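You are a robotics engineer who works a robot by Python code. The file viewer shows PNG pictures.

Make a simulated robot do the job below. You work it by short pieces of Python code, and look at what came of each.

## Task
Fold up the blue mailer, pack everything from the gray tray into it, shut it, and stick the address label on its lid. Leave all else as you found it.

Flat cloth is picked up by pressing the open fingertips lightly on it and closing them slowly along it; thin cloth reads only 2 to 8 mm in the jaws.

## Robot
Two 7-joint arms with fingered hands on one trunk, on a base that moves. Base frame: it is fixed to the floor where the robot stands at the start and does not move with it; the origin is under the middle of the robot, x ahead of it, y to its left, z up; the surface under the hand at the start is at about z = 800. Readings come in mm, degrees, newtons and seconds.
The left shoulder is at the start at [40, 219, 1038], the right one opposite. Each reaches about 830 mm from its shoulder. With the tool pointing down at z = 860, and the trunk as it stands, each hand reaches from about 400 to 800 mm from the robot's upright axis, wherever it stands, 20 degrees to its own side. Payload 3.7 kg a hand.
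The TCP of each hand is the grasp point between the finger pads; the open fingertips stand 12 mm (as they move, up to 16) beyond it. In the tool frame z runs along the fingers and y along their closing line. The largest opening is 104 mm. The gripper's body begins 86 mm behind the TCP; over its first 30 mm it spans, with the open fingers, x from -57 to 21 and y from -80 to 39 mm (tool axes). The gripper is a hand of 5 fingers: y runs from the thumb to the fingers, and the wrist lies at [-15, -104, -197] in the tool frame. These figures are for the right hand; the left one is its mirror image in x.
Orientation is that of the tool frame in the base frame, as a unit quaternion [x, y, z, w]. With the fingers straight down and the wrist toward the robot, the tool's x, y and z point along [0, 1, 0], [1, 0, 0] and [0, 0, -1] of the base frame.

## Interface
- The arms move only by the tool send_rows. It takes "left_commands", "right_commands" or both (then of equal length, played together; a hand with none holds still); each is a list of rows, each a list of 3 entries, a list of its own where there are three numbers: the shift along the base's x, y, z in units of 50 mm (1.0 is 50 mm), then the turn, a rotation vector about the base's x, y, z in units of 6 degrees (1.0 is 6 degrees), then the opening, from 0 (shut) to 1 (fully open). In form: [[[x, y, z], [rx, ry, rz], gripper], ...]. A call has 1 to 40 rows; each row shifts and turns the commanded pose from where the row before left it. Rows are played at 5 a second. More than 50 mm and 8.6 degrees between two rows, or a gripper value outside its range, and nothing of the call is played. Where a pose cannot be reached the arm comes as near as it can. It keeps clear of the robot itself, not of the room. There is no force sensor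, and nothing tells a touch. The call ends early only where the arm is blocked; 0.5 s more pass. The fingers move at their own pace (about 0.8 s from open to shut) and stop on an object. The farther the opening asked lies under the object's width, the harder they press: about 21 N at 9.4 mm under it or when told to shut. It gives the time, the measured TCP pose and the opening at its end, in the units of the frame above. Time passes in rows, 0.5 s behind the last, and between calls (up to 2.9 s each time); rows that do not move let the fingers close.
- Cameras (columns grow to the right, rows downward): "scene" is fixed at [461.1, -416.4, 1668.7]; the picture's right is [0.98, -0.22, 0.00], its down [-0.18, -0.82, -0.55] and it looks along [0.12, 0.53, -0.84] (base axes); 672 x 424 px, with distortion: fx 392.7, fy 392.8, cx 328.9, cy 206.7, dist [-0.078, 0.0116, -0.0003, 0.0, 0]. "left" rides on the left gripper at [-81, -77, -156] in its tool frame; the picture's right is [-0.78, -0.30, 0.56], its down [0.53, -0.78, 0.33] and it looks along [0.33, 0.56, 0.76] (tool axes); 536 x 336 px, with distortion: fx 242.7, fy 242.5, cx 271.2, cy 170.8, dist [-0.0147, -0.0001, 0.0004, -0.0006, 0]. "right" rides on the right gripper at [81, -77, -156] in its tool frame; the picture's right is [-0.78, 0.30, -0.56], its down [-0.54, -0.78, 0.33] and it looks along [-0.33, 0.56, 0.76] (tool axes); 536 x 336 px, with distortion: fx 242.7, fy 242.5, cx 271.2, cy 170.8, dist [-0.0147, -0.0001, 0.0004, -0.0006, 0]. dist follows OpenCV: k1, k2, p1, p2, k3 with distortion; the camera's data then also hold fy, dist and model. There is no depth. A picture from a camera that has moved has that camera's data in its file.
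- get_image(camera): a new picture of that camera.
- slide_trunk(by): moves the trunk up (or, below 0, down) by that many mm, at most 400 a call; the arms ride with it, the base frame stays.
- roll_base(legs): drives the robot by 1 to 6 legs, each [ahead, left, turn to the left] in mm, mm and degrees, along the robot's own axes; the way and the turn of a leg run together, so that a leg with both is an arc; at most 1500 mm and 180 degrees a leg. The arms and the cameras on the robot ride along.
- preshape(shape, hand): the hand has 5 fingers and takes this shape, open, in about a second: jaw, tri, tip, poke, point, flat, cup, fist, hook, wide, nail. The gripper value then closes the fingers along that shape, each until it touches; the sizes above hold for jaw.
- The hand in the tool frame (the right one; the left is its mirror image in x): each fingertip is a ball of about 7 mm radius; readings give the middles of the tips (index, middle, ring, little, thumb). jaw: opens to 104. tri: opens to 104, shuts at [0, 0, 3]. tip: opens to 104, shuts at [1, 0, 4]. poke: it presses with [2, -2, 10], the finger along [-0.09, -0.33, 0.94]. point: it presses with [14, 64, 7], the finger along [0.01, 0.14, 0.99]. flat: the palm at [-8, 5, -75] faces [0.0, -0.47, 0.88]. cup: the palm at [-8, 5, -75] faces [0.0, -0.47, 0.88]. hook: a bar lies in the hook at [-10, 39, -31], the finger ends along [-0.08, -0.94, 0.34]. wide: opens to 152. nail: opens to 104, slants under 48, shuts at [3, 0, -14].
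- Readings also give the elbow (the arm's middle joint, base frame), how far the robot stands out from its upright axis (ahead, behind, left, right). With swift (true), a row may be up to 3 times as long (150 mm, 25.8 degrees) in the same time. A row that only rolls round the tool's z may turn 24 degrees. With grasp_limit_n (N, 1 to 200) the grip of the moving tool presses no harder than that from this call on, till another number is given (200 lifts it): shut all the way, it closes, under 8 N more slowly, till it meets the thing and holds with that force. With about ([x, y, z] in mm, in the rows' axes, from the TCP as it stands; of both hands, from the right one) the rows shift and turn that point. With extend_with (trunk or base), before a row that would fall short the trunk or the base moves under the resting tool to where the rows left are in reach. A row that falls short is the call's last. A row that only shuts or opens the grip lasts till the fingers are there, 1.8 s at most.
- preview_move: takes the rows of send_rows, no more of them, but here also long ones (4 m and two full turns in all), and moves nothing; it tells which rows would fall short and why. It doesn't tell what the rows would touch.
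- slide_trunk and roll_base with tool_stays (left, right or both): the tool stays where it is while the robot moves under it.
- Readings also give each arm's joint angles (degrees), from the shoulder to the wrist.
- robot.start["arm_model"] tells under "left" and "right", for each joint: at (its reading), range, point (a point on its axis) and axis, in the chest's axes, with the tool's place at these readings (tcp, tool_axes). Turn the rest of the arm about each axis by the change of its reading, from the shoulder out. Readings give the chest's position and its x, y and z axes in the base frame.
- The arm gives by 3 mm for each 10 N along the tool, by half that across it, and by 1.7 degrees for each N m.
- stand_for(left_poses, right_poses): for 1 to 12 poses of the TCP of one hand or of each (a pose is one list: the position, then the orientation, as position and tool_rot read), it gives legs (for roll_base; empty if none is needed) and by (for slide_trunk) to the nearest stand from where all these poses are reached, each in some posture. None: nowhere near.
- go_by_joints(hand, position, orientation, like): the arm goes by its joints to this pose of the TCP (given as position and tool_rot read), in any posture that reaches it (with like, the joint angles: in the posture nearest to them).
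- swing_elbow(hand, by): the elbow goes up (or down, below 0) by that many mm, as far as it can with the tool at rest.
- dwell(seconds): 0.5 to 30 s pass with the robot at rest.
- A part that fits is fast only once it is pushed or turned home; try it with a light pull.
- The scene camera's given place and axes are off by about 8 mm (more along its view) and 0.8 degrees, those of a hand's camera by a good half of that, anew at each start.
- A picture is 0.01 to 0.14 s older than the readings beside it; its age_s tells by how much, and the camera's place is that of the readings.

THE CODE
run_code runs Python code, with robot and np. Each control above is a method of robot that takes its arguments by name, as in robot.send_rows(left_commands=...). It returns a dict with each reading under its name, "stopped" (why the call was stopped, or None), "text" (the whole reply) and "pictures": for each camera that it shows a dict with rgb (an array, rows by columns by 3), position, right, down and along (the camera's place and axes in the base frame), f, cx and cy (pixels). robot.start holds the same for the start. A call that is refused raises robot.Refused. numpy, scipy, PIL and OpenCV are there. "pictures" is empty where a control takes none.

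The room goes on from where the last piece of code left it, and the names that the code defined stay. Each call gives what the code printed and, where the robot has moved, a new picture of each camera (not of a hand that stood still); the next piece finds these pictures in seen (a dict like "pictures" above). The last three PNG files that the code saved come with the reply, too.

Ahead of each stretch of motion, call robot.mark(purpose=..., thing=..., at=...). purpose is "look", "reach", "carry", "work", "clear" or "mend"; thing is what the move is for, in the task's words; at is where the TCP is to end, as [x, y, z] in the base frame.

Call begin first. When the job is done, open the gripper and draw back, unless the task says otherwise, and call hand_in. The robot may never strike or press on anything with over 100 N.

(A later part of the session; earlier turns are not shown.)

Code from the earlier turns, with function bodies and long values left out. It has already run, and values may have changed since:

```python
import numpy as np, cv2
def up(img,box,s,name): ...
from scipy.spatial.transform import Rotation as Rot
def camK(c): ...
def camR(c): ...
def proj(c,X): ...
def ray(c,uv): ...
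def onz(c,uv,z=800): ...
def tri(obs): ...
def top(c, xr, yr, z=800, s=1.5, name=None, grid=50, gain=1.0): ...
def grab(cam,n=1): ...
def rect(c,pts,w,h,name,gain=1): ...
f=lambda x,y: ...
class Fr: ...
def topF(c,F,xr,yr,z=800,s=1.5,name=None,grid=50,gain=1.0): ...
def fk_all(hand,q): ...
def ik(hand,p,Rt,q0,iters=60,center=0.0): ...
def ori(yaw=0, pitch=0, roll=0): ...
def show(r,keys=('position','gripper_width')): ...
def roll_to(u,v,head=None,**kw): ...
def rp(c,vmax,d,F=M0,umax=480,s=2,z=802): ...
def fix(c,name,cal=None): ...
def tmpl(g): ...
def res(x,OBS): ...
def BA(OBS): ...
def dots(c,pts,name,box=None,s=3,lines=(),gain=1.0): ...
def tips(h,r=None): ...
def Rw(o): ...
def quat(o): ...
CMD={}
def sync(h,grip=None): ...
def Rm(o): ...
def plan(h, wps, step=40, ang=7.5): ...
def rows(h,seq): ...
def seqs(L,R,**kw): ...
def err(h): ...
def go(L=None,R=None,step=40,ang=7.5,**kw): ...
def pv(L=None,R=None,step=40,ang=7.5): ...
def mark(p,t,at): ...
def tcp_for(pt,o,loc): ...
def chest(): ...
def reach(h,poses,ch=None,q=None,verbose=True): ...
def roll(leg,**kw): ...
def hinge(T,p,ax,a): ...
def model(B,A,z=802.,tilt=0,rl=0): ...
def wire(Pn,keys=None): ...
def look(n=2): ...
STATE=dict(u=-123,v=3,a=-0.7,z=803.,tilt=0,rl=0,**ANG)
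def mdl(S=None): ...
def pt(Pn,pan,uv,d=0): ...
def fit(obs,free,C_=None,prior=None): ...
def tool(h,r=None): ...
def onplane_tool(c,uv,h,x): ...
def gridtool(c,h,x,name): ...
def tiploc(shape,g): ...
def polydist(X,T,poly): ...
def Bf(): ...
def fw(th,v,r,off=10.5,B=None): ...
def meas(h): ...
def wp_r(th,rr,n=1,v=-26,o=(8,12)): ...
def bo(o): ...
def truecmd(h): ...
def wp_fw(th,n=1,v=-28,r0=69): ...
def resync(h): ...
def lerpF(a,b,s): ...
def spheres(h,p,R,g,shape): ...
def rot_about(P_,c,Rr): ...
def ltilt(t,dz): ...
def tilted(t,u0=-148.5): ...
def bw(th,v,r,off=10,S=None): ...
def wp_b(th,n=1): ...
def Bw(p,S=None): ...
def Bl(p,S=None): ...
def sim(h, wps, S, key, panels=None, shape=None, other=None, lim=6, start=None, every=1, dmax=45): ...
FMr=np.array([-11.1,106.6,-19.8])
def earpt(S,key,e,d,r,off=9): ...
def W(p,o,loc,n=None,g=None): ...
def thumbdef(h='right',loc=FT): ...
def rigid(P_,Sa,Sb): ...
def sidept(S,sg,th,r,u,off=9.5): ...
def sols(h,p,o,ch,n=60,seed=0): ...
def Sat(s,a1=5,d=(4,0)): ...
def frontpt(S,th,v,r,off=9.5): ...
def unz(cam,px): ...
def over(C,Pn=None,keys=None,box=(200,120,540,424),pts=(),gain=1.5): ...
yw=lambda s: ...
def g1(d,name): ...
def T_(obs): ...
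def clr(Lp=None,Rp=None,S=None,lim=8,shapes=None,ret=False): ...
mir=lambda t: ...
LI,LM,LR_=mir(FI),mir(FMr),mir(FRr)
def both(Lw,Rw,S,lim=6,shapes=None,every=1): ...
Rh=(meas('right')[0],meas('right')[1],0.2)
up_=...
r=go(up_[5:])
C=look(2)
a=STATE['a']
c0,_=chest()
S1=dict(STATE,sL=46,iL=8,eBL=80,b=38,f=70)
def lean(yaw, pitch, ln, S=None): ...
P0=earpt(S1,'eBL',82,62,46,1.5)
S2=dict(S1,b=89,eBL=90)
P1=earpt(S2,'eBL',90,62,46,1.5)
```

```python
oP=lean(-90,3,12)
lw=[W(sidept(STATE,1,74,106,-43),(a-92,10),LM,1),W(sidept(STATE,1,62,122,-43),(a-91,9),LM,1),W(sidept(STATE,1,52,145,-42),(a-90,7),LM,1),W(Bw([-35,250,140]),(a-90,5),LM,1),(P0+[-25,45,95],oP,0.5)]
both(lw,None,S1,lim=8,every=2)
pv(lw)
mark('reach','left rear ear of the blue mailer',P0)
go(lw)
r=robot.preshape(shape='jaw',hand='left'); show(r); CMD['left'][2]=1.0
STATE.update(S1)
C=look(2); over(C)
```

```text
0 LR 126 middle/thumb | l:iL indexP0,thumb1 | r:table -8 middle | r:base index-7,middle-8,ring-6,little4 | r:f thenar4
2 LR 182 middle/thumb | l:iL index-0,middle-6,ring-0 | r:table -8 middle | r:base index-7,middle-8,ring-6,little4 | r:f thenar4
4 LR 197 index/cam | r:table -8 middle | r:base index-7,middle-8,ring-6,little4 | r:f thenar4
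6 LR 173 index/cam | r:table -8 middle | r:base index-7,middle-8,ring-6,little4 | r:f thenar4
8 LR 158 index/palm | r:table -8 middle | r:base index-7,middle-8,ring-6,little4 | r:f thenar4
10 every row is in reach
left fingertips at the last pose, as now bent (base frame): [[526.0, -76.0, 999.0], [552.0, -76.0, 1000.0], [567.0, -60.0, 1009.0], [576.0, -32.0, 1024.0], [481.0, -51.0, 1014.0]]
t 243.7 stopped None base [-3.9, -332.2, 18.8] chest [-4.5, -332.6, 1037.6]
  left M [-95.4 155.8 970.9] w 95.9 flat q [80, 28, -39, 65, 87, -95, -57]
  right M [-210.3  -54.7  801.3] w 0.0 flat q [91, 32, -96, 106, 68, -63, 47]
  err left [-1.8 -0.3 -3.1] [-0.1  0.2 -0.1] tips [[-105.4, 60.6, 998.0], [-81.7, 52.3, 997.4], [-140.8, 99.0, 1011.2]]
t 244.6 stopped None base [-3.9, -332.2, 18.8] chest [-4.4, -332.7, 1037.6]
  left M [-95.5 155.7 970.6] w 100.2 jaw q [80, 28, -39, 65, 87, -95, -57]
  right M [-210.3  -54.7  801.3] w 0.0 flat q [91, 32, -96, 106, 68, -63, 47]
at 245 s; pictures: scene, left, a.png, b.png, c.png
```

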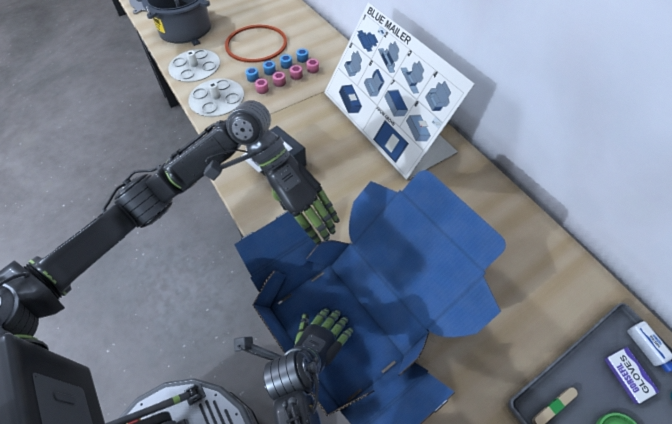

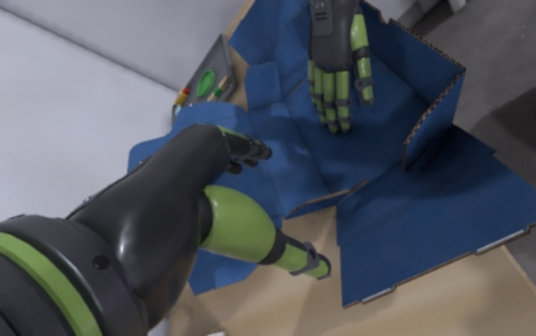

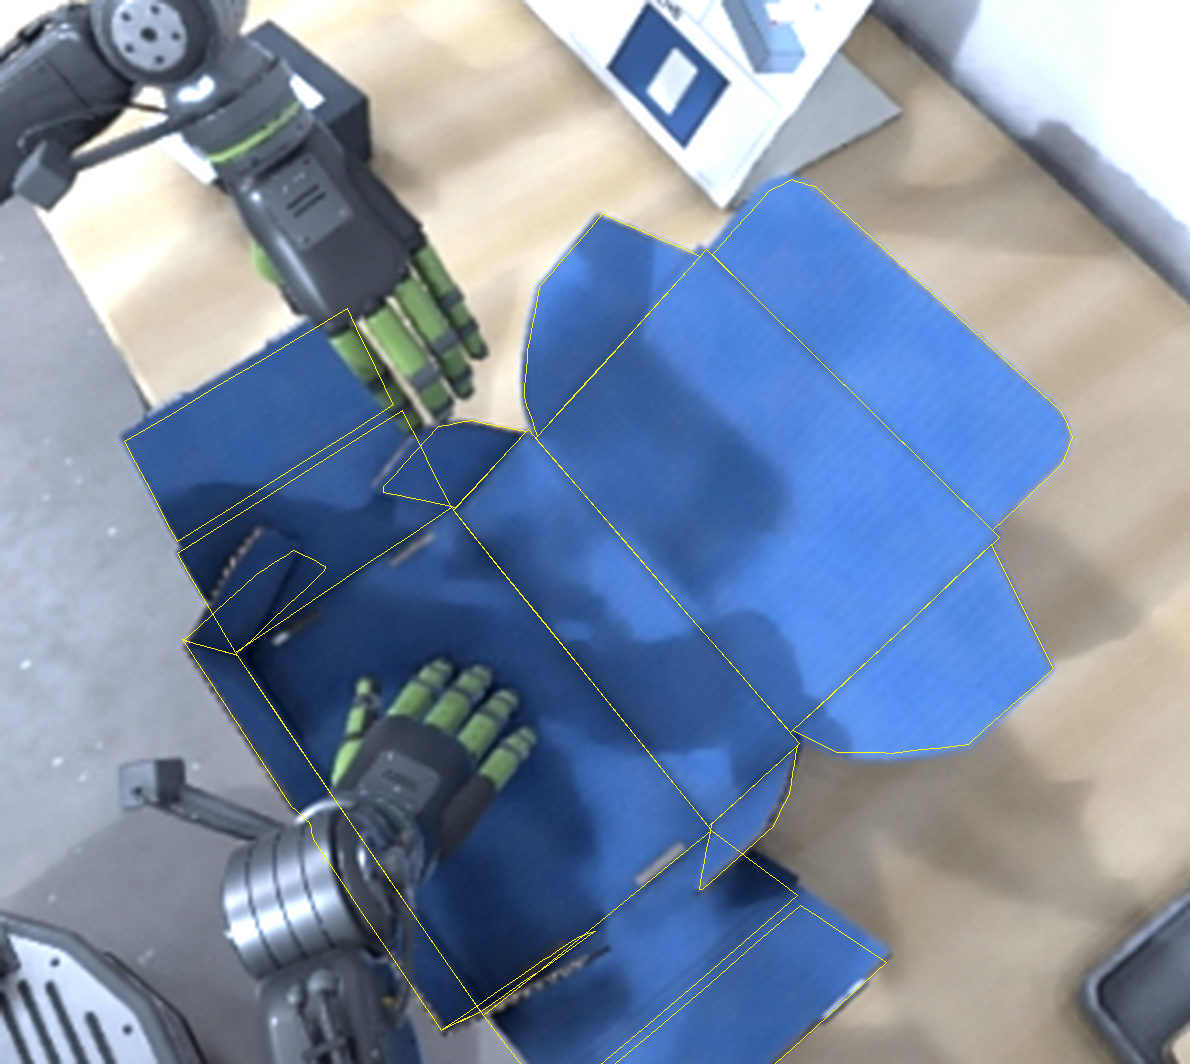

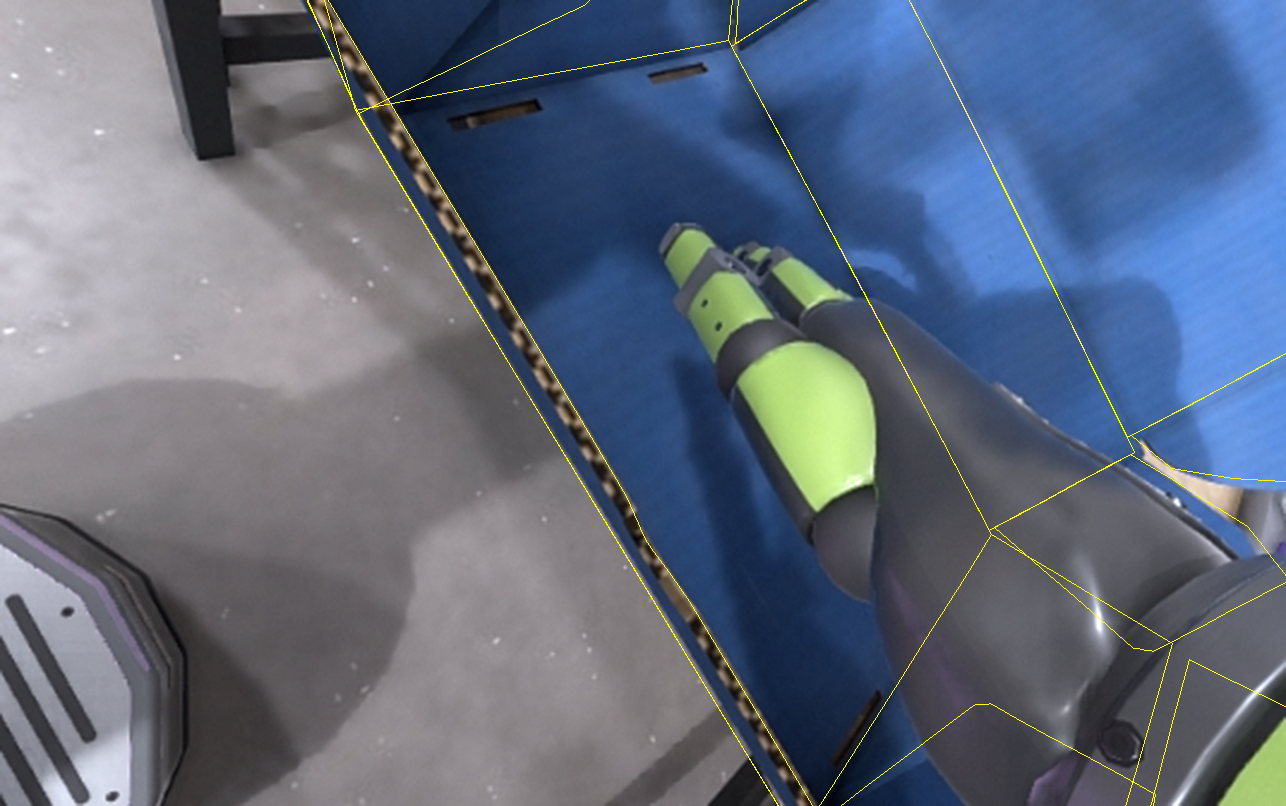

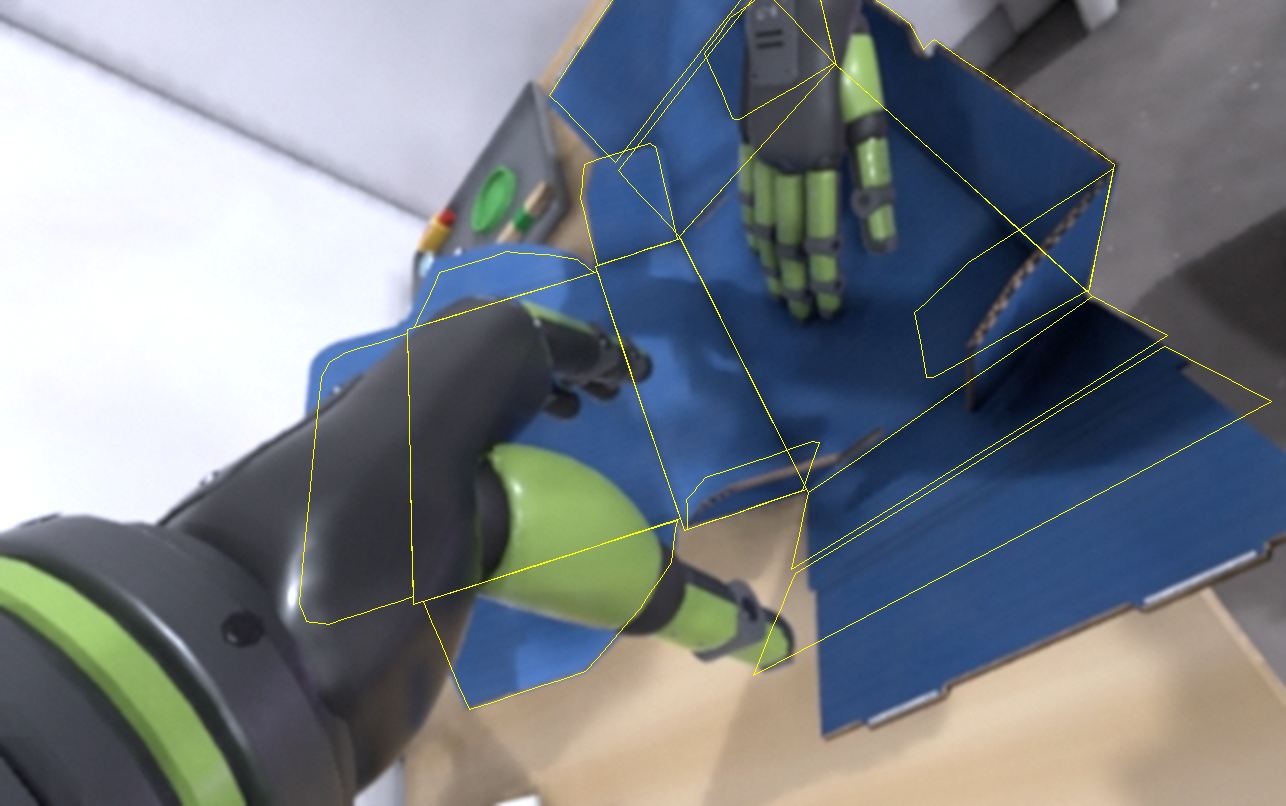

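```python
STATE.update(sL=36,eFL=66,eBL=76)
fit([('scene','lid',(330,121),(703,246)),('scene','lid',(330,-121),(997,538)),('scene','dR',(300,-189.6),(1052,668)),('scene','dL',(300,189.6),(599,212)),('scene','base',(45.3,-125.6),(661,863)),('scene','base',(45.3,125.6),(412,550)),('scene','base',(-45.3,125.6),(297,626)),('scene','iR',(80,-292.7),(889,952)),('scene','iL',(-80,292.7),(121,437)),('scene','eFL',(-146,210),(260,528)),('scene','eBL',(92,210),(374,486)),('scene','f',(-163,129),(186,642)),('scene','eFR',(-146,-210),(607,947)),('scene','eBR',(92,-210),(698,890)),
('left','iL',(80,292.7),(824,737)),('left','sL',(85.5,210),(810,585)),('left','sL',(-85.5,210),(1188,363)),('left','eBL',(92,210),(838,458)),('left','eFL',(-146,210),(971,348)),('left','eFL',(-92,210),(974,410)),('left','f',(-163,129),(1113,165)),('left','base',(-85.5,131.5),(1090,294)),('left','iR',(80,-292.7),(549,94))],['u','v','a','b','lid','dR','dL','f','sR','sL','iL','eFL','eBL','eFR','eBR'])
S1=dict(STATE); a=STATE['a']
P0=earpt(S1,'eBL',S1['eBL'],62,45,1.5); oP=lean(-90,3,12)
Rh=(meas('right')[0],meas('right')[1],0.2)
ap=[(P0+[-10,8,45],oP,0.5,2),(P0,oP,0.36,2)]
both(ap,None,S1,lim=8)
print(Bl(P0))
```

```text
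{'u': -140.7, 'v': -35.8, 'a': 4.7, 'b': 43.5, 'lid': -3.8, 'dR': 2.0, 'dL': 0.4, 'f': 69.4, 'sR': 43.5, 'sL': 35.1, 'iL': 4.0, 'eFL': 65.9, 'eBL': 71.1, 'eFR': 81.1, 'eBR': 72.0} res [0.5 0.7 0.4 0.1 0.9 1.  0.6 0.5 2.  1.1 1.7 0.7 6.  1.3 1.4 1.  1.1 0.8
 0.3 0.9 2.6 1.2 2.1]
0 LR 147 index/middleP | r:table -8 middle | r:base index-7,middle-8,ring-6,little4 | r:f thenar4
1 LR 131 index/middleP | r:table -8 middle | r:base index-7,middle-8,ring-6,little4 | r:f thenar4
2 LR 121 index/middleP | r:table -8 middle | r:base index-7,middle-8,ring-6,little4 | r:f thenar4
3 LR 113 index/middleP | r:table -8 middle | r:base index-7,middle-8,ring-6,little4 | r:f thenar4
[ 78.06011167 150.50823629  73.16620691]
at 245 s; pictures: none, as the robot has not moved
```

```python
STATE.update(b=42,lid=-2); S1=dict(STATE)
def earP(b,e=87,d=62,r=45): return earpt(dict(STATE,b=b),'eBL',e,d,r,1.5)
oP=lean(-90,3,7)
ap=[(earP(42,80)+[-8,4,45],oP,0.62,2),(earP(42,80),oP,0.58,2)]
both(ap,None,S1,lim=8)
cl=[(earP(42,86),oP,0.0,3),(None,None,0.0,2)]
rz=[(earP(b),lean(-90,3,7+(b-42)*15/46),0.0,1) for b in (48,56,64,72,80,88)]
pv(ap+cl+rz)
mark('reach','left rear ear of the blue mailer',earP(42))
go(ap+cl,grasp_limit_n=14)
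C=look(2); over(C,mdl(dict(STATE,eBL=86)))
```

```text
0 LR 142 index/middleP | r:table -8 middle | r:base index-7,middle-8,ring-6,little4 | r:f thenar4
1 LR 119 index/middleP | r:table -8 middle | r:base index-7,middle-8,ring-6,little4 | r:f thenar4
2 LR 107 index/middleP | r:table -8 middle | r:base index-7,middle-8,ring-6,little4 | r:f thenar4
3 LR 99 index/middleP | r:table -8 middle | r:base index-7,middle-8,ring-6,little4 | r:f thenar4
15 every row is in reach
left fingertips at the last pose, as now bent (base frame): [[511.0, -103.0, 848.0], [528.0, -100.0, 853.0], [540.0, -93.0, 864.0], [545.0, -86.0, 888.0], [467.0, 1.0, 841.0]]
t 246.9 stopped None base [-3.9, -332.1, 18.8] chest [-3.6, -332.6, 1038.0]
  left M [-73.8 102.8 877. ] w 14.9 jaw q [74, 20, -44, 56, 84, -87, -60]
  right M [-210.   -54.8  801.2] w 0.0 flat q [91, 32, -96, 106, 68, -63, 47]
  err left [ 0.4 -2.1 -1.5] [ 0.1 -0.  -0.1] tips [[-79.0, 90.2, 872.3], [-61.5, 89.1, 875.0], [-74.9, 121.7, 872.8]]
at 247 s; pictures: scene, left, a.png, b.png, c.png
```

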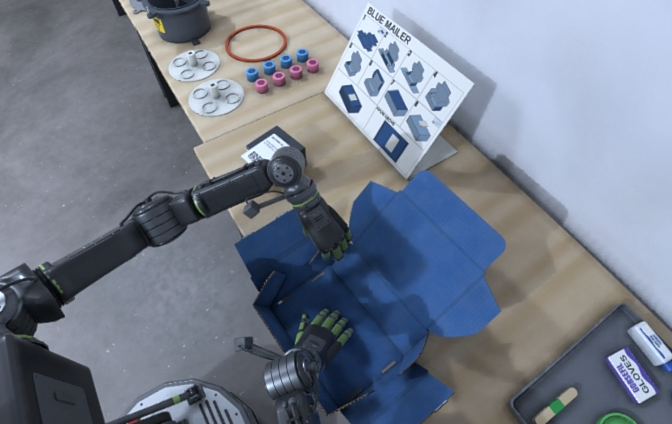

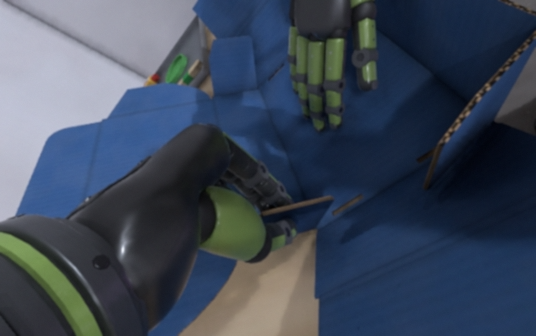

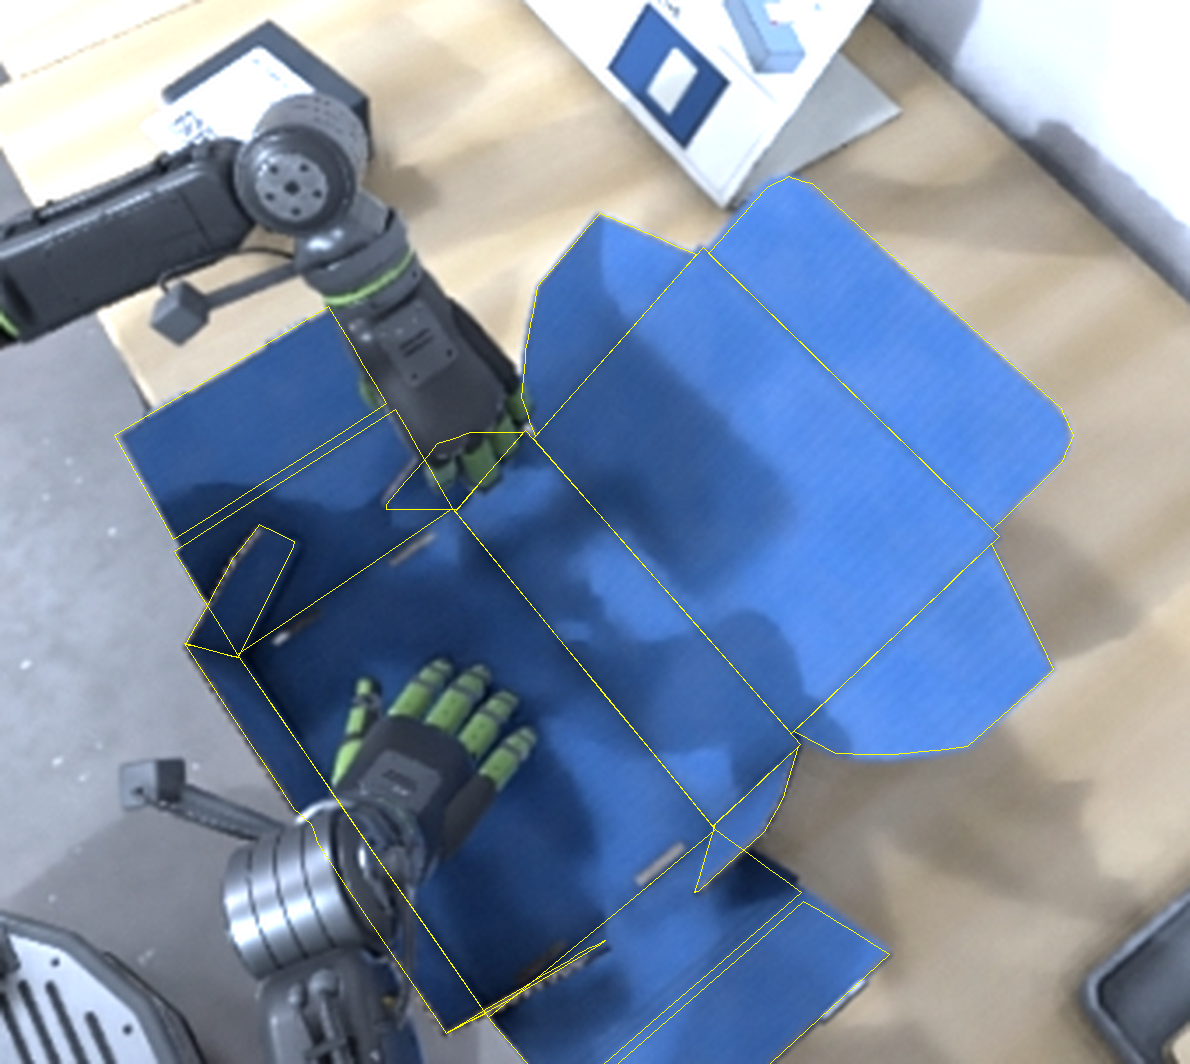

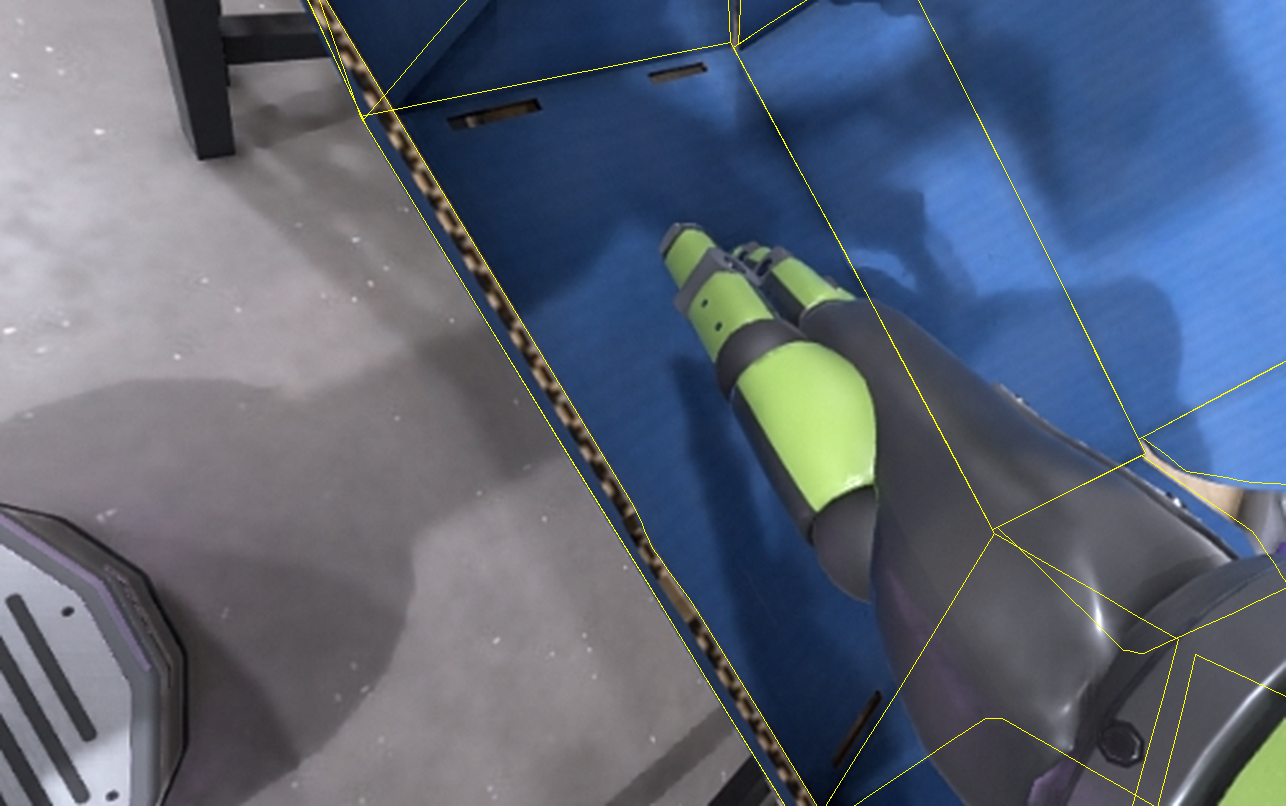

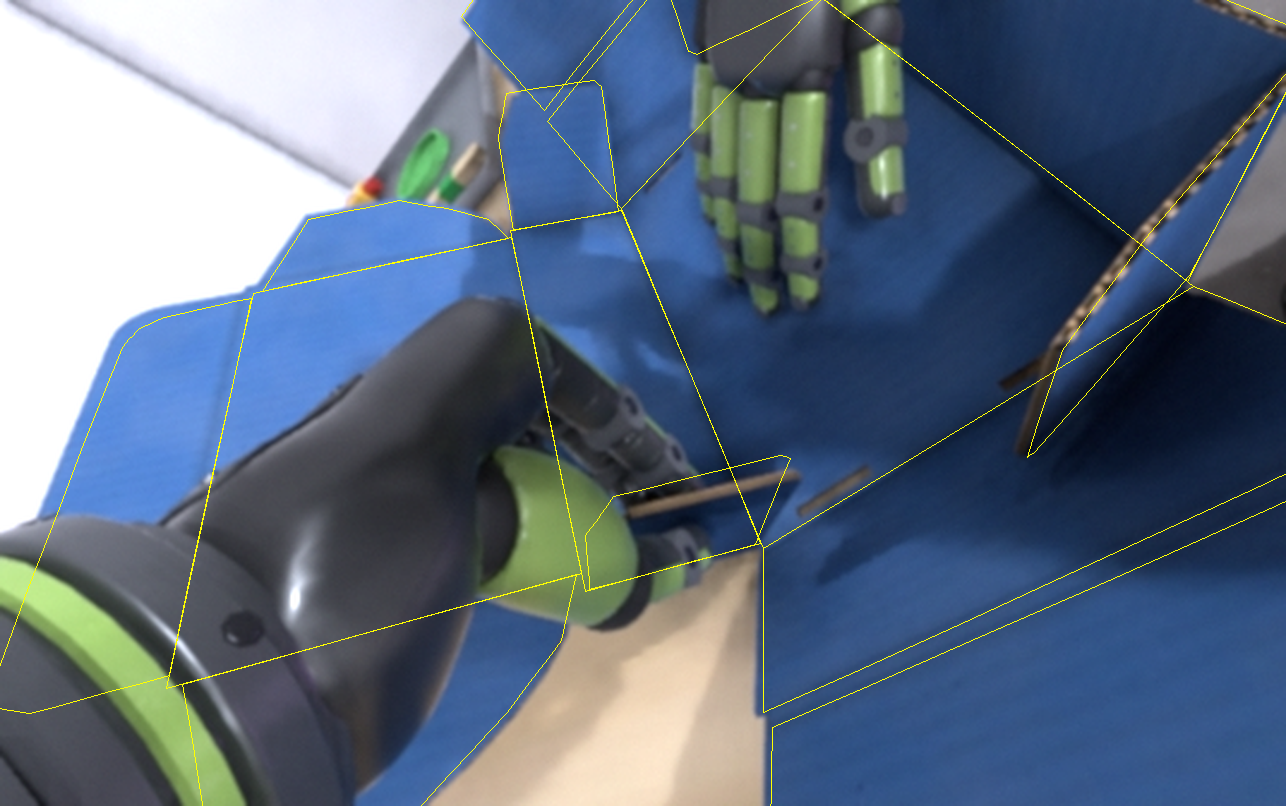

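```python
mark('work','back wall of the blue mailer',rz[-1][0])
go([(None,None,0.0,1)]+rz)
STATE.update(b=86,lid=0,eBL=87,eBR=84)
C=look(2); over(C)
```

```text
t 249.2 stopped None base [-3.8, -332.1, 18.8] chest [-3.8, -331.8, 1036.3]
  left M [-123.6   97.8  854.4] w 0.3 jaw q [59, 32, -42, 92, 76, -74, -51]
  right M [-210.2  -53.6  801.4] w 0.0 flat q [91, 32, -96, 106, 68, -63, 47]
  err left [ 2.8 -1.8  4.8] [ 0.2 -1.3 -0.4] tips [[-126.9, 94.9, 848.6], [-111.8, 95.1, 856.4], [-121.0, 108.5, 851.4]]
at 249 s; pictures: scene, left, a.png, b.png, c.png
```

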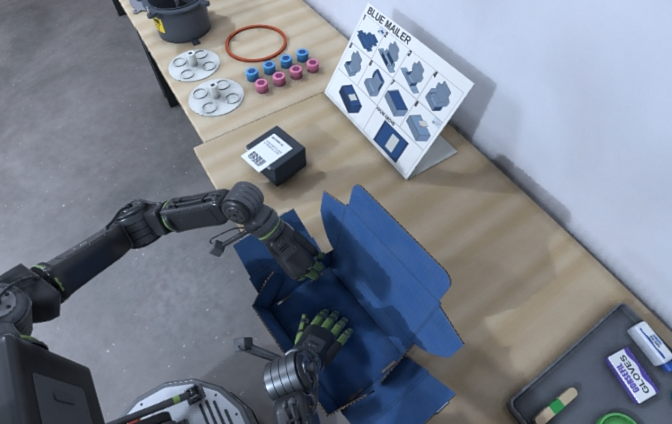

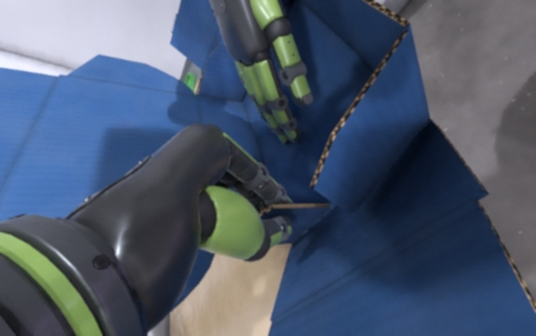

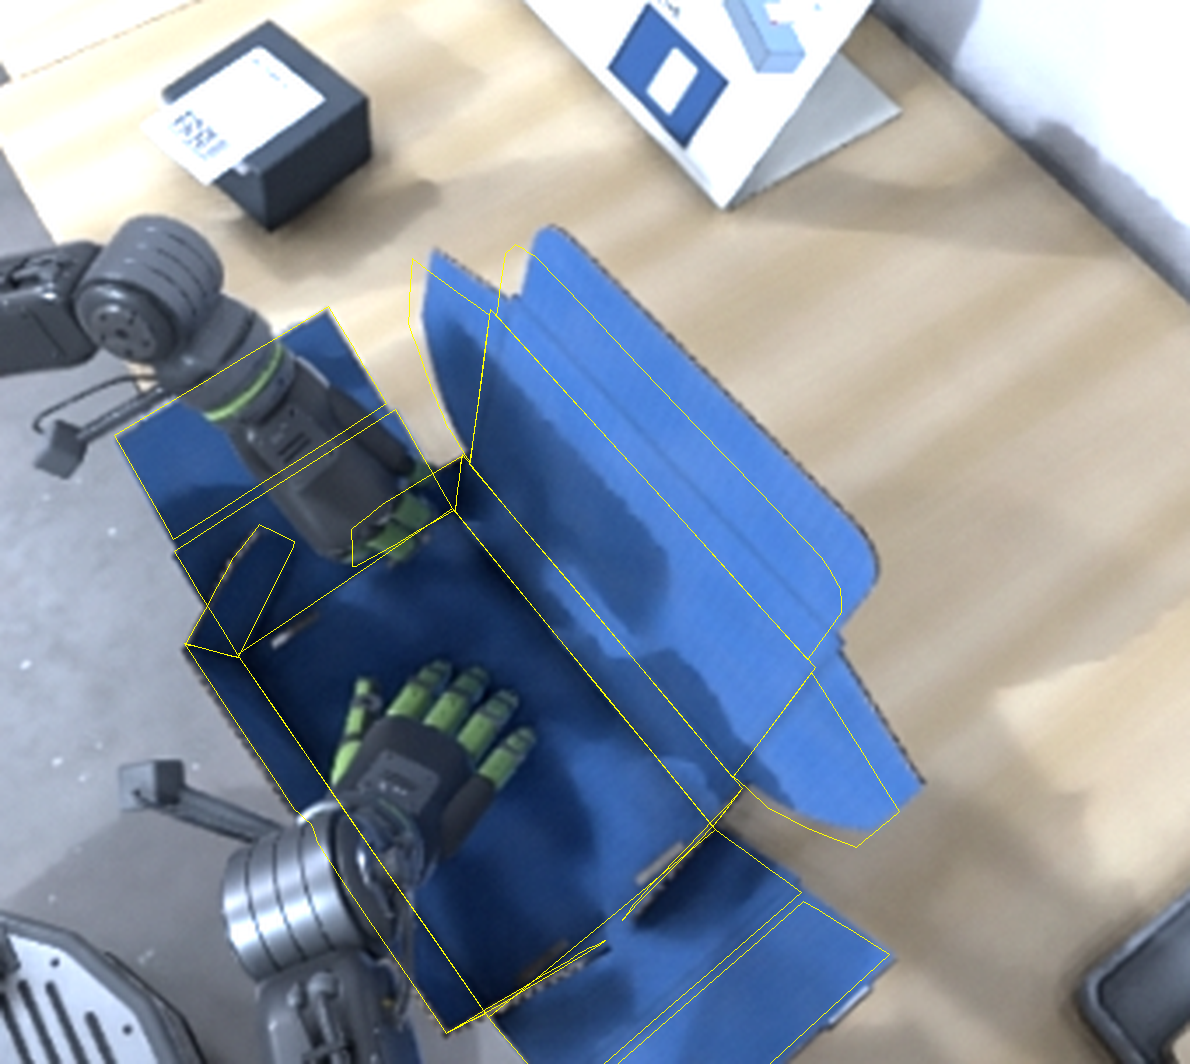

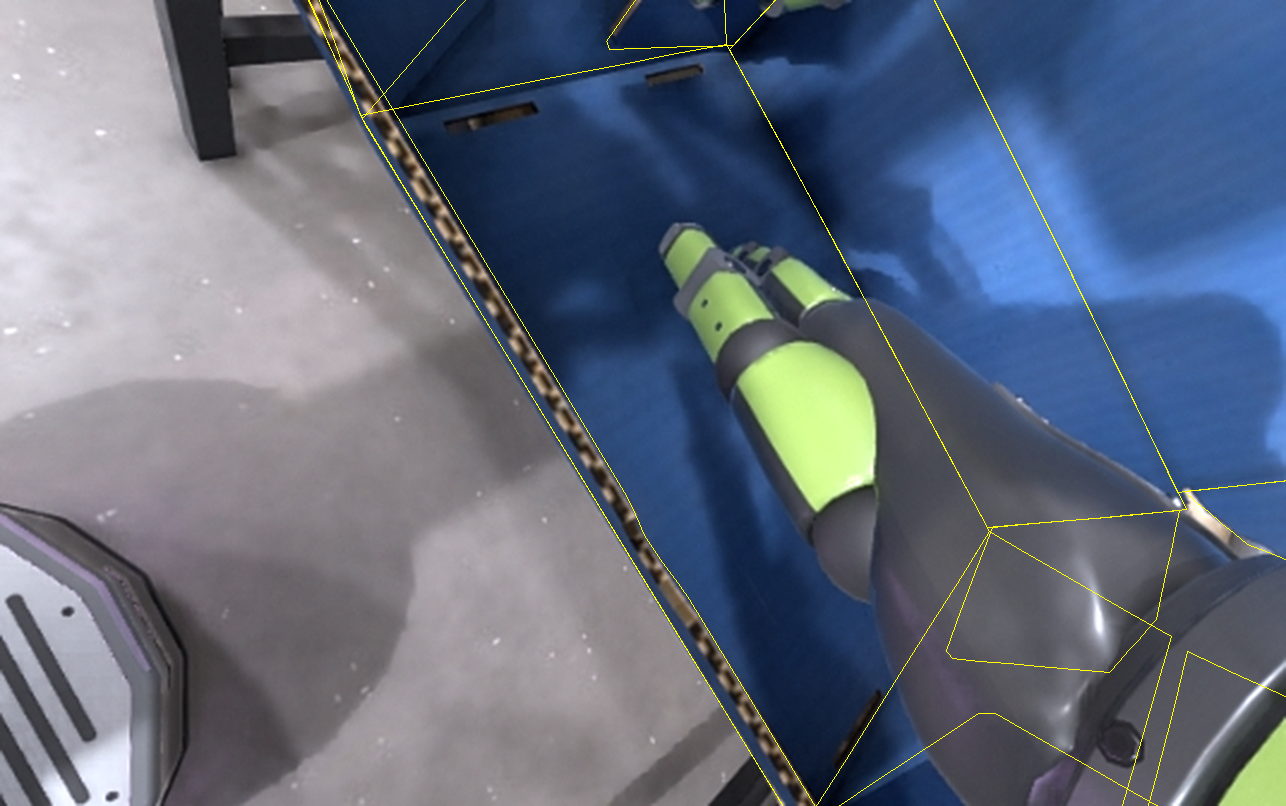

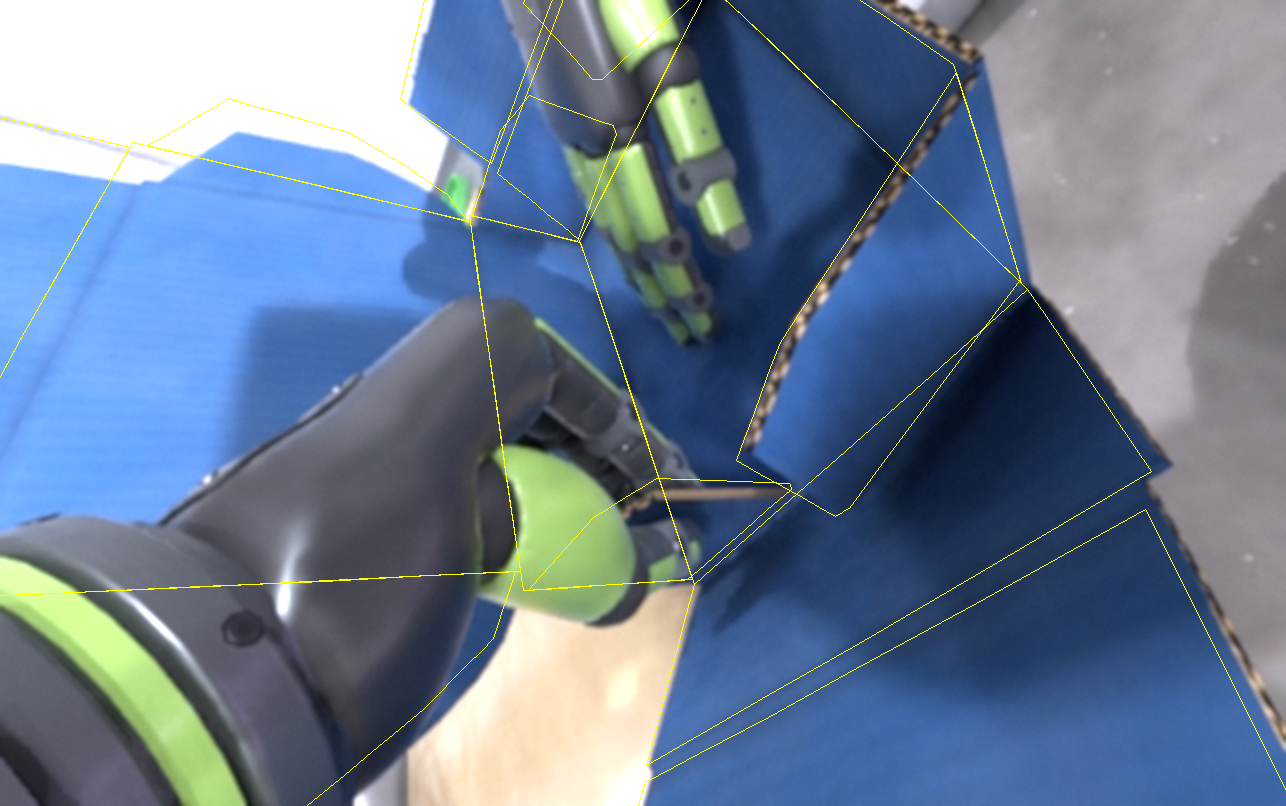

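```python
w=(earP(96,88),lean(-90,3,22),0.0,2)
mark('work','back wall of the blue mailer',w[0])
go([w])
STATE.update(b=88)
C=look(2); over(C)
```

```text
t 250.1 stopped None base [-3.9, -332.2, 18.8] chest [-4.0, -332.2, 1036.2]
  left M [-128.6   96.3  846.6] w 0.4 jaw q [58, 33, -42, 93, 75, -74, -51]
  right M [-210.6  -53.7  801.3] w 0.0 flat q [91, 32, -96, 106, 68, -63, 47]
  err left [ 3.7 -1.7  5.8] [ 0.1 -1.2 -0.6] tips [[-131.9, 93.3, 840.8], [-118.7, 93.5, 848.4], [-127.0, 105.9, 845.4]]
at 250 s; pictures: scene, left, a.png, b.png, c.png
```

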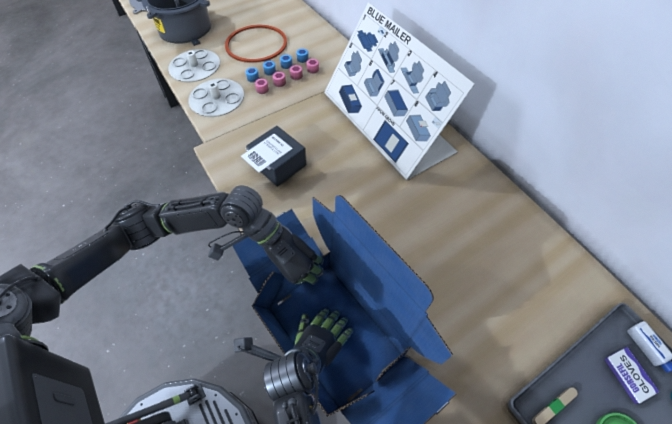

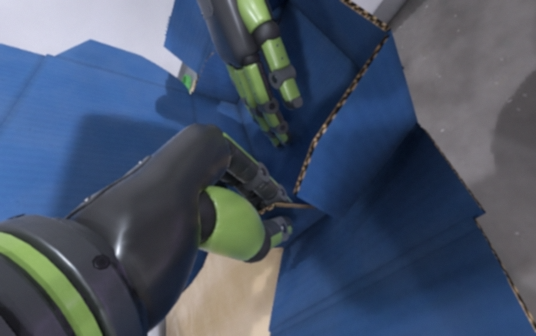

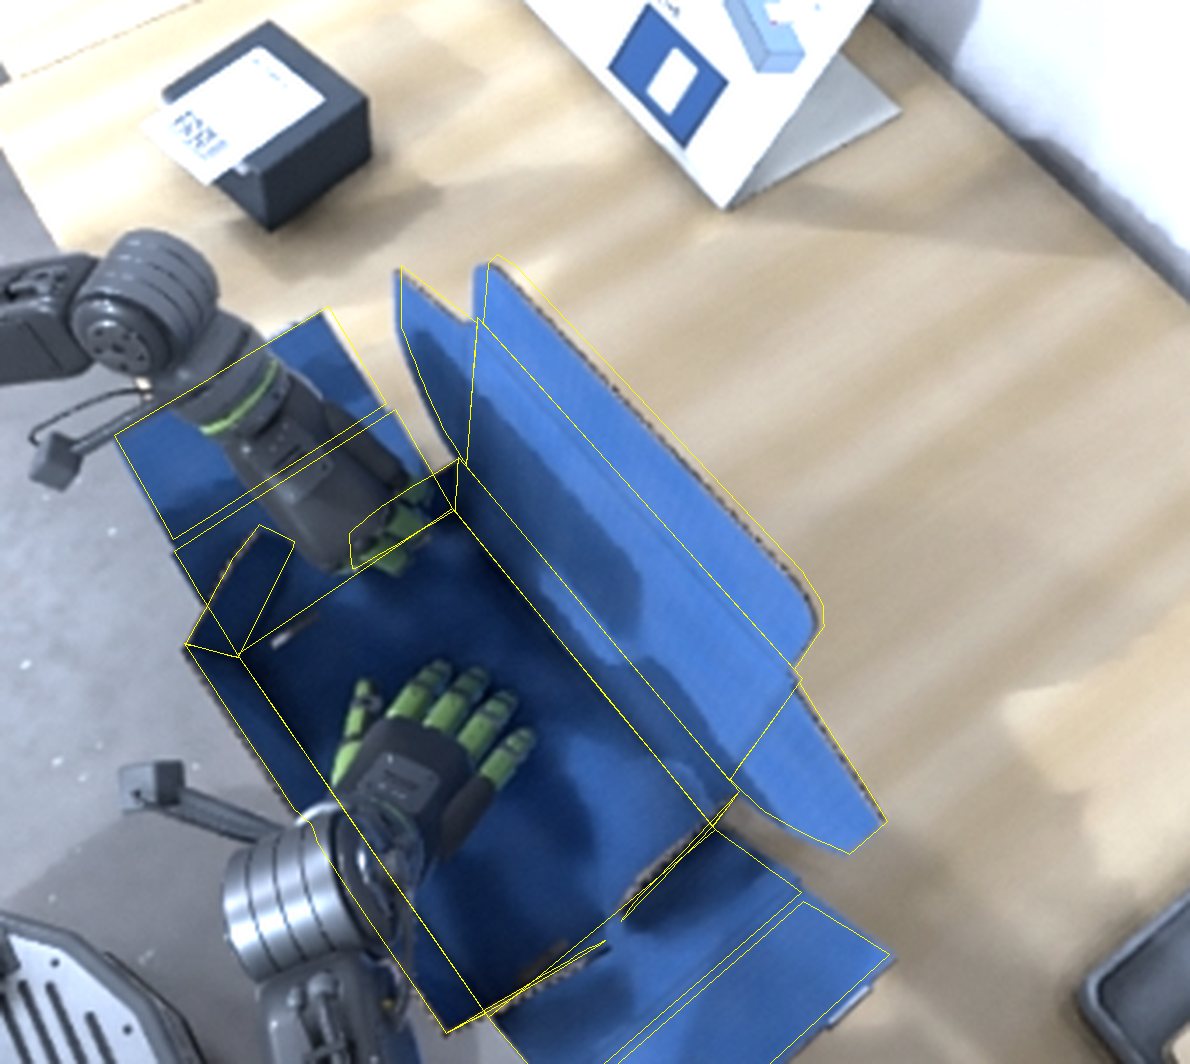

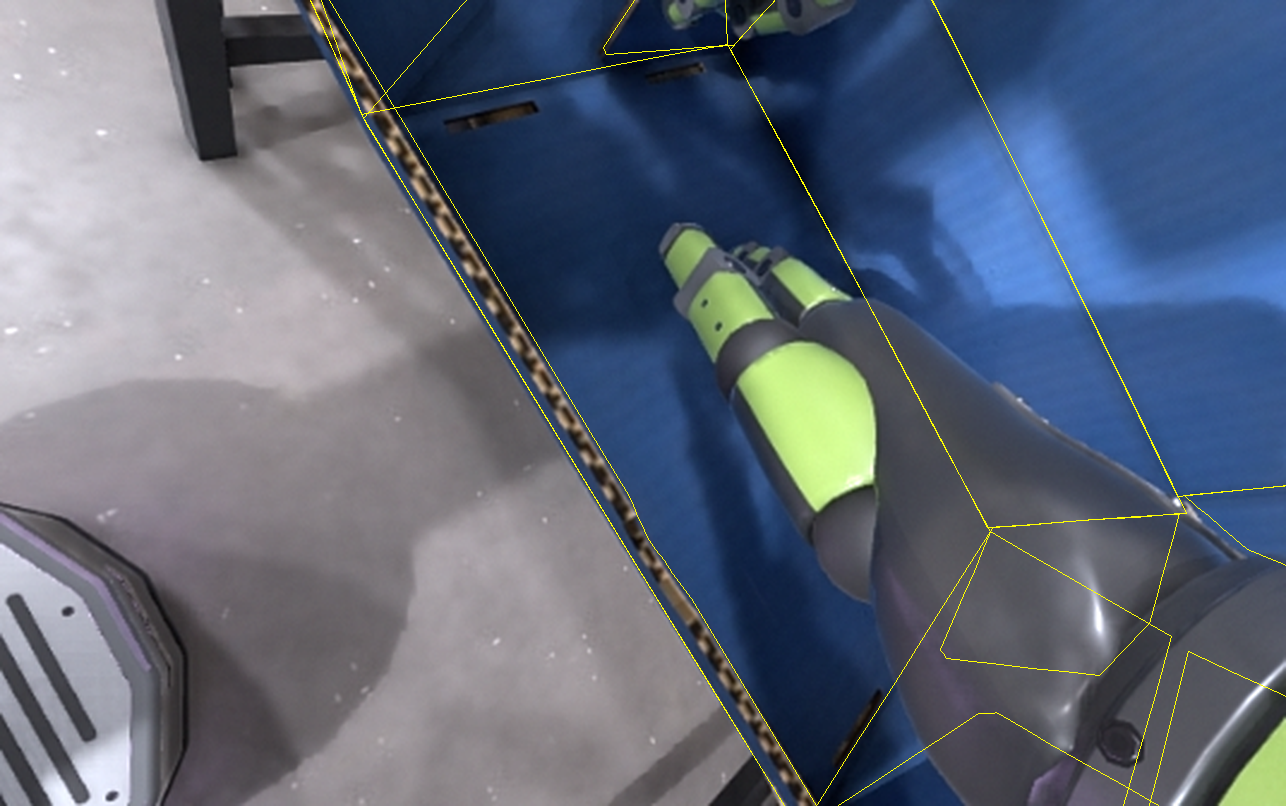

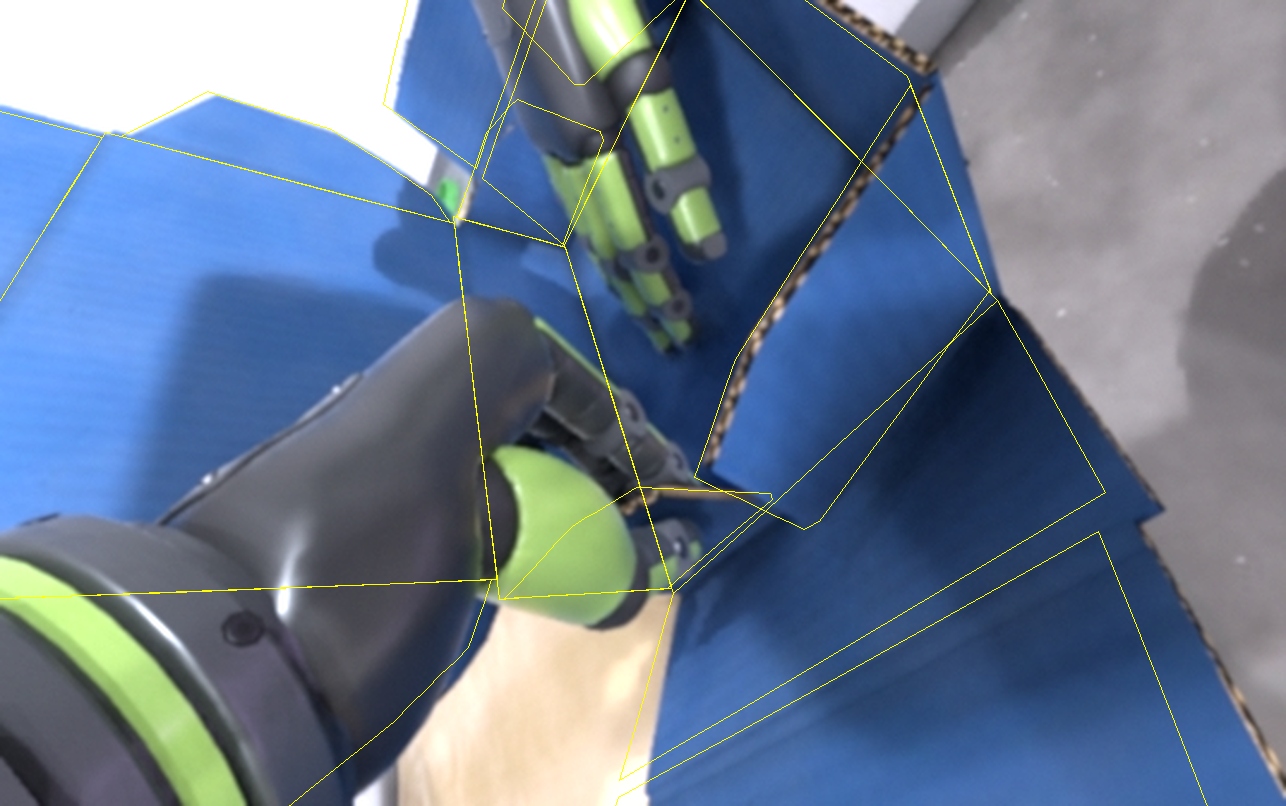

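```python
STATE.update(u=-141.8,v=-35.5,a=4.4,b=89,eBL=88,eBR=87,sL=34,lid=0); a=STATE['a']
Lm=(meas('left')[0],meas('left')[1],0.0)
ex=[W(Bw([18,32,18]),(32,-11),FMr,1),W(Bw([-20,25,75]),(38,-8),FMr,2),W(Bw([-90,15,100]),(48,-2),FMr,2),W(Bw([-145,12,88]),(56,5),FMr,2),W(frontpt(STATE,69,14,56,24),(58,9),FMr,1)]
pu=[W(frontpt(STATE,th,16,r,15),(58,10),FMr,1) for th,r in ((78,54),(86,53),(92,53))]
bk=[W(frontpt(STATE,80,16,53,15),(58,10),FMr,1),W(frontpt(STATE,72,8,56,30),(60,10),FMr,1)]
def rows_clr(h,wps,S,other,shape=None,lim=6,start=None):
    keep=CMD[h]
    if start is not None: CMD[h]=[np.array(start[0],float),Rm(start[1]),start[2]]
    P=plan(h,wps); CMD[h]=keep
    for i,p in enumerate(P):
        o=clr(*((p,other) if h=='left' else (other,p)),S,lim,{h:shape} if shape else None,True)
        print(i,' | '.join(x for x in o if (x.startswith('LR') and int(x.split()[1])<40) or x.startswith(h[0]+':')))
rows_clr('right',ex,STATE,Lm)
sim('right',pu,STATE,'f',other=Lm,start=(ex[-1][0],ex[-1][1],1))
pv(None,ex+pu+bk)
```

```text
0 
1 
2 
3 
4 
5 
6 
7 r:f ring3,little1
8 r:f ring3,little-4
0 f 90 f little d0 [-144, -37, -11] | 
1 f 97 f little d0 [-146, -37, -11] | 
2 f 102 f little d1 [-147, -37, -11] | 
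14 every row is in reach
right fingertips at the last pose, as now bent (base frame): [[373.0, -231.0, 848.0], [397.0, -224.0, 844.0], [418.0, -238.0, 847.0], [435.0, -266.0, 855.0], [337.0, -267.0, 863.0]]
at 250 s; pictures: scene
```

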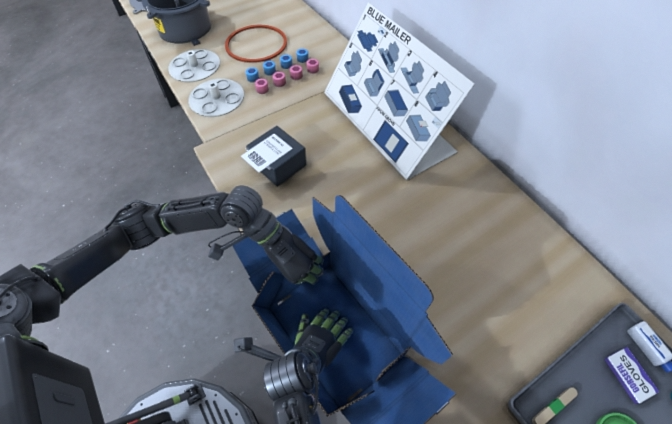

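```python
ex=[W(Bw([18,32,18]),(32,-11),FMr,1),W(Bw([-20,30,75]),(35,-8),FMr,2),W(Bw([-90,32,100]),(40,-2),FMr,2),W(Bw([-146,36,90]),(44,4),FMr,2),W(frontpt(STATE,69,40,54,26),(45,7),FMr,1)]
pu=[W(frontpt(STATE,th,42,r,16),(45,8),FMr,1) for th,r in ((76,53),(84,52),(91,52))]
bk=[W(frontpt(STATE,80,42,53,17),(45,8),FMr,1),W(frontpt(STATE,72,30,56,32),(48,8),FMr,1)]
rows_clr('right',ex[2:],STATE,Lm,start=(ex[1][0],ex[1][1],1))
sim('right',pu,STATE,'f',other=Lm,start=(ex[-1][0],ex[-1][1],1))
pv(None,ex+pu+bk)
_=reach('right',[(w[0],w[1]) for w in ex[2:]+pu[-1:]])
```

```text
0 
1 
2 
3 
4 
5 
0 f 77 f ring d1 [-138, 19, -11] | 
1 f 85 f ring d1 [-138, 19, -11] | 
2 f 92 f ring d1 [-138, 19, -11] | 
14 right hand would fall short: row 7 (row 7: joint 4 at its end (1 is at the shoulder); short by 15.0 mm and 2.0 degrees; another posture of the arm reaches the last pose; with extend_with the robot looks for a place from which the rows are in reach)
right fingertips at the last pose, as now bent (base frame): [[362.0, -206.0, 848.0], [386.0, -205.0, 843.0], [404.0, -223.0, 847.0], [415.0, -253.0, 856.0], [319.0, -234.0, 864.0]]
right [-323, -71, 886] (40, -2) [95, 44, -83, 133, 72, -72, 52] ok 0 0 elb [-413, -436, 1058] wr [-388, -145, 1087]
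right [-373, -76, 865] (44, 4) [87, 49, -80, 142, 65, -70, 52] ERR 17 2 elb [-430, -454, 1026] wr [-424, -163, 1060]
right [-355, -71, 809] (45, 7) [71, 51, -81, 142, 46, -65, 50] ERR 7 1 elb [-449, -462, 968] wr [-425, -170, 992]
right [-326, -66, 819] (45, 8) [69, 50, -77, 139, 48, -65, 46] ok 0 0 elb [-446, -458, 962] wr [-408, -169, 1000]
at 250 s; pictures: scene
```

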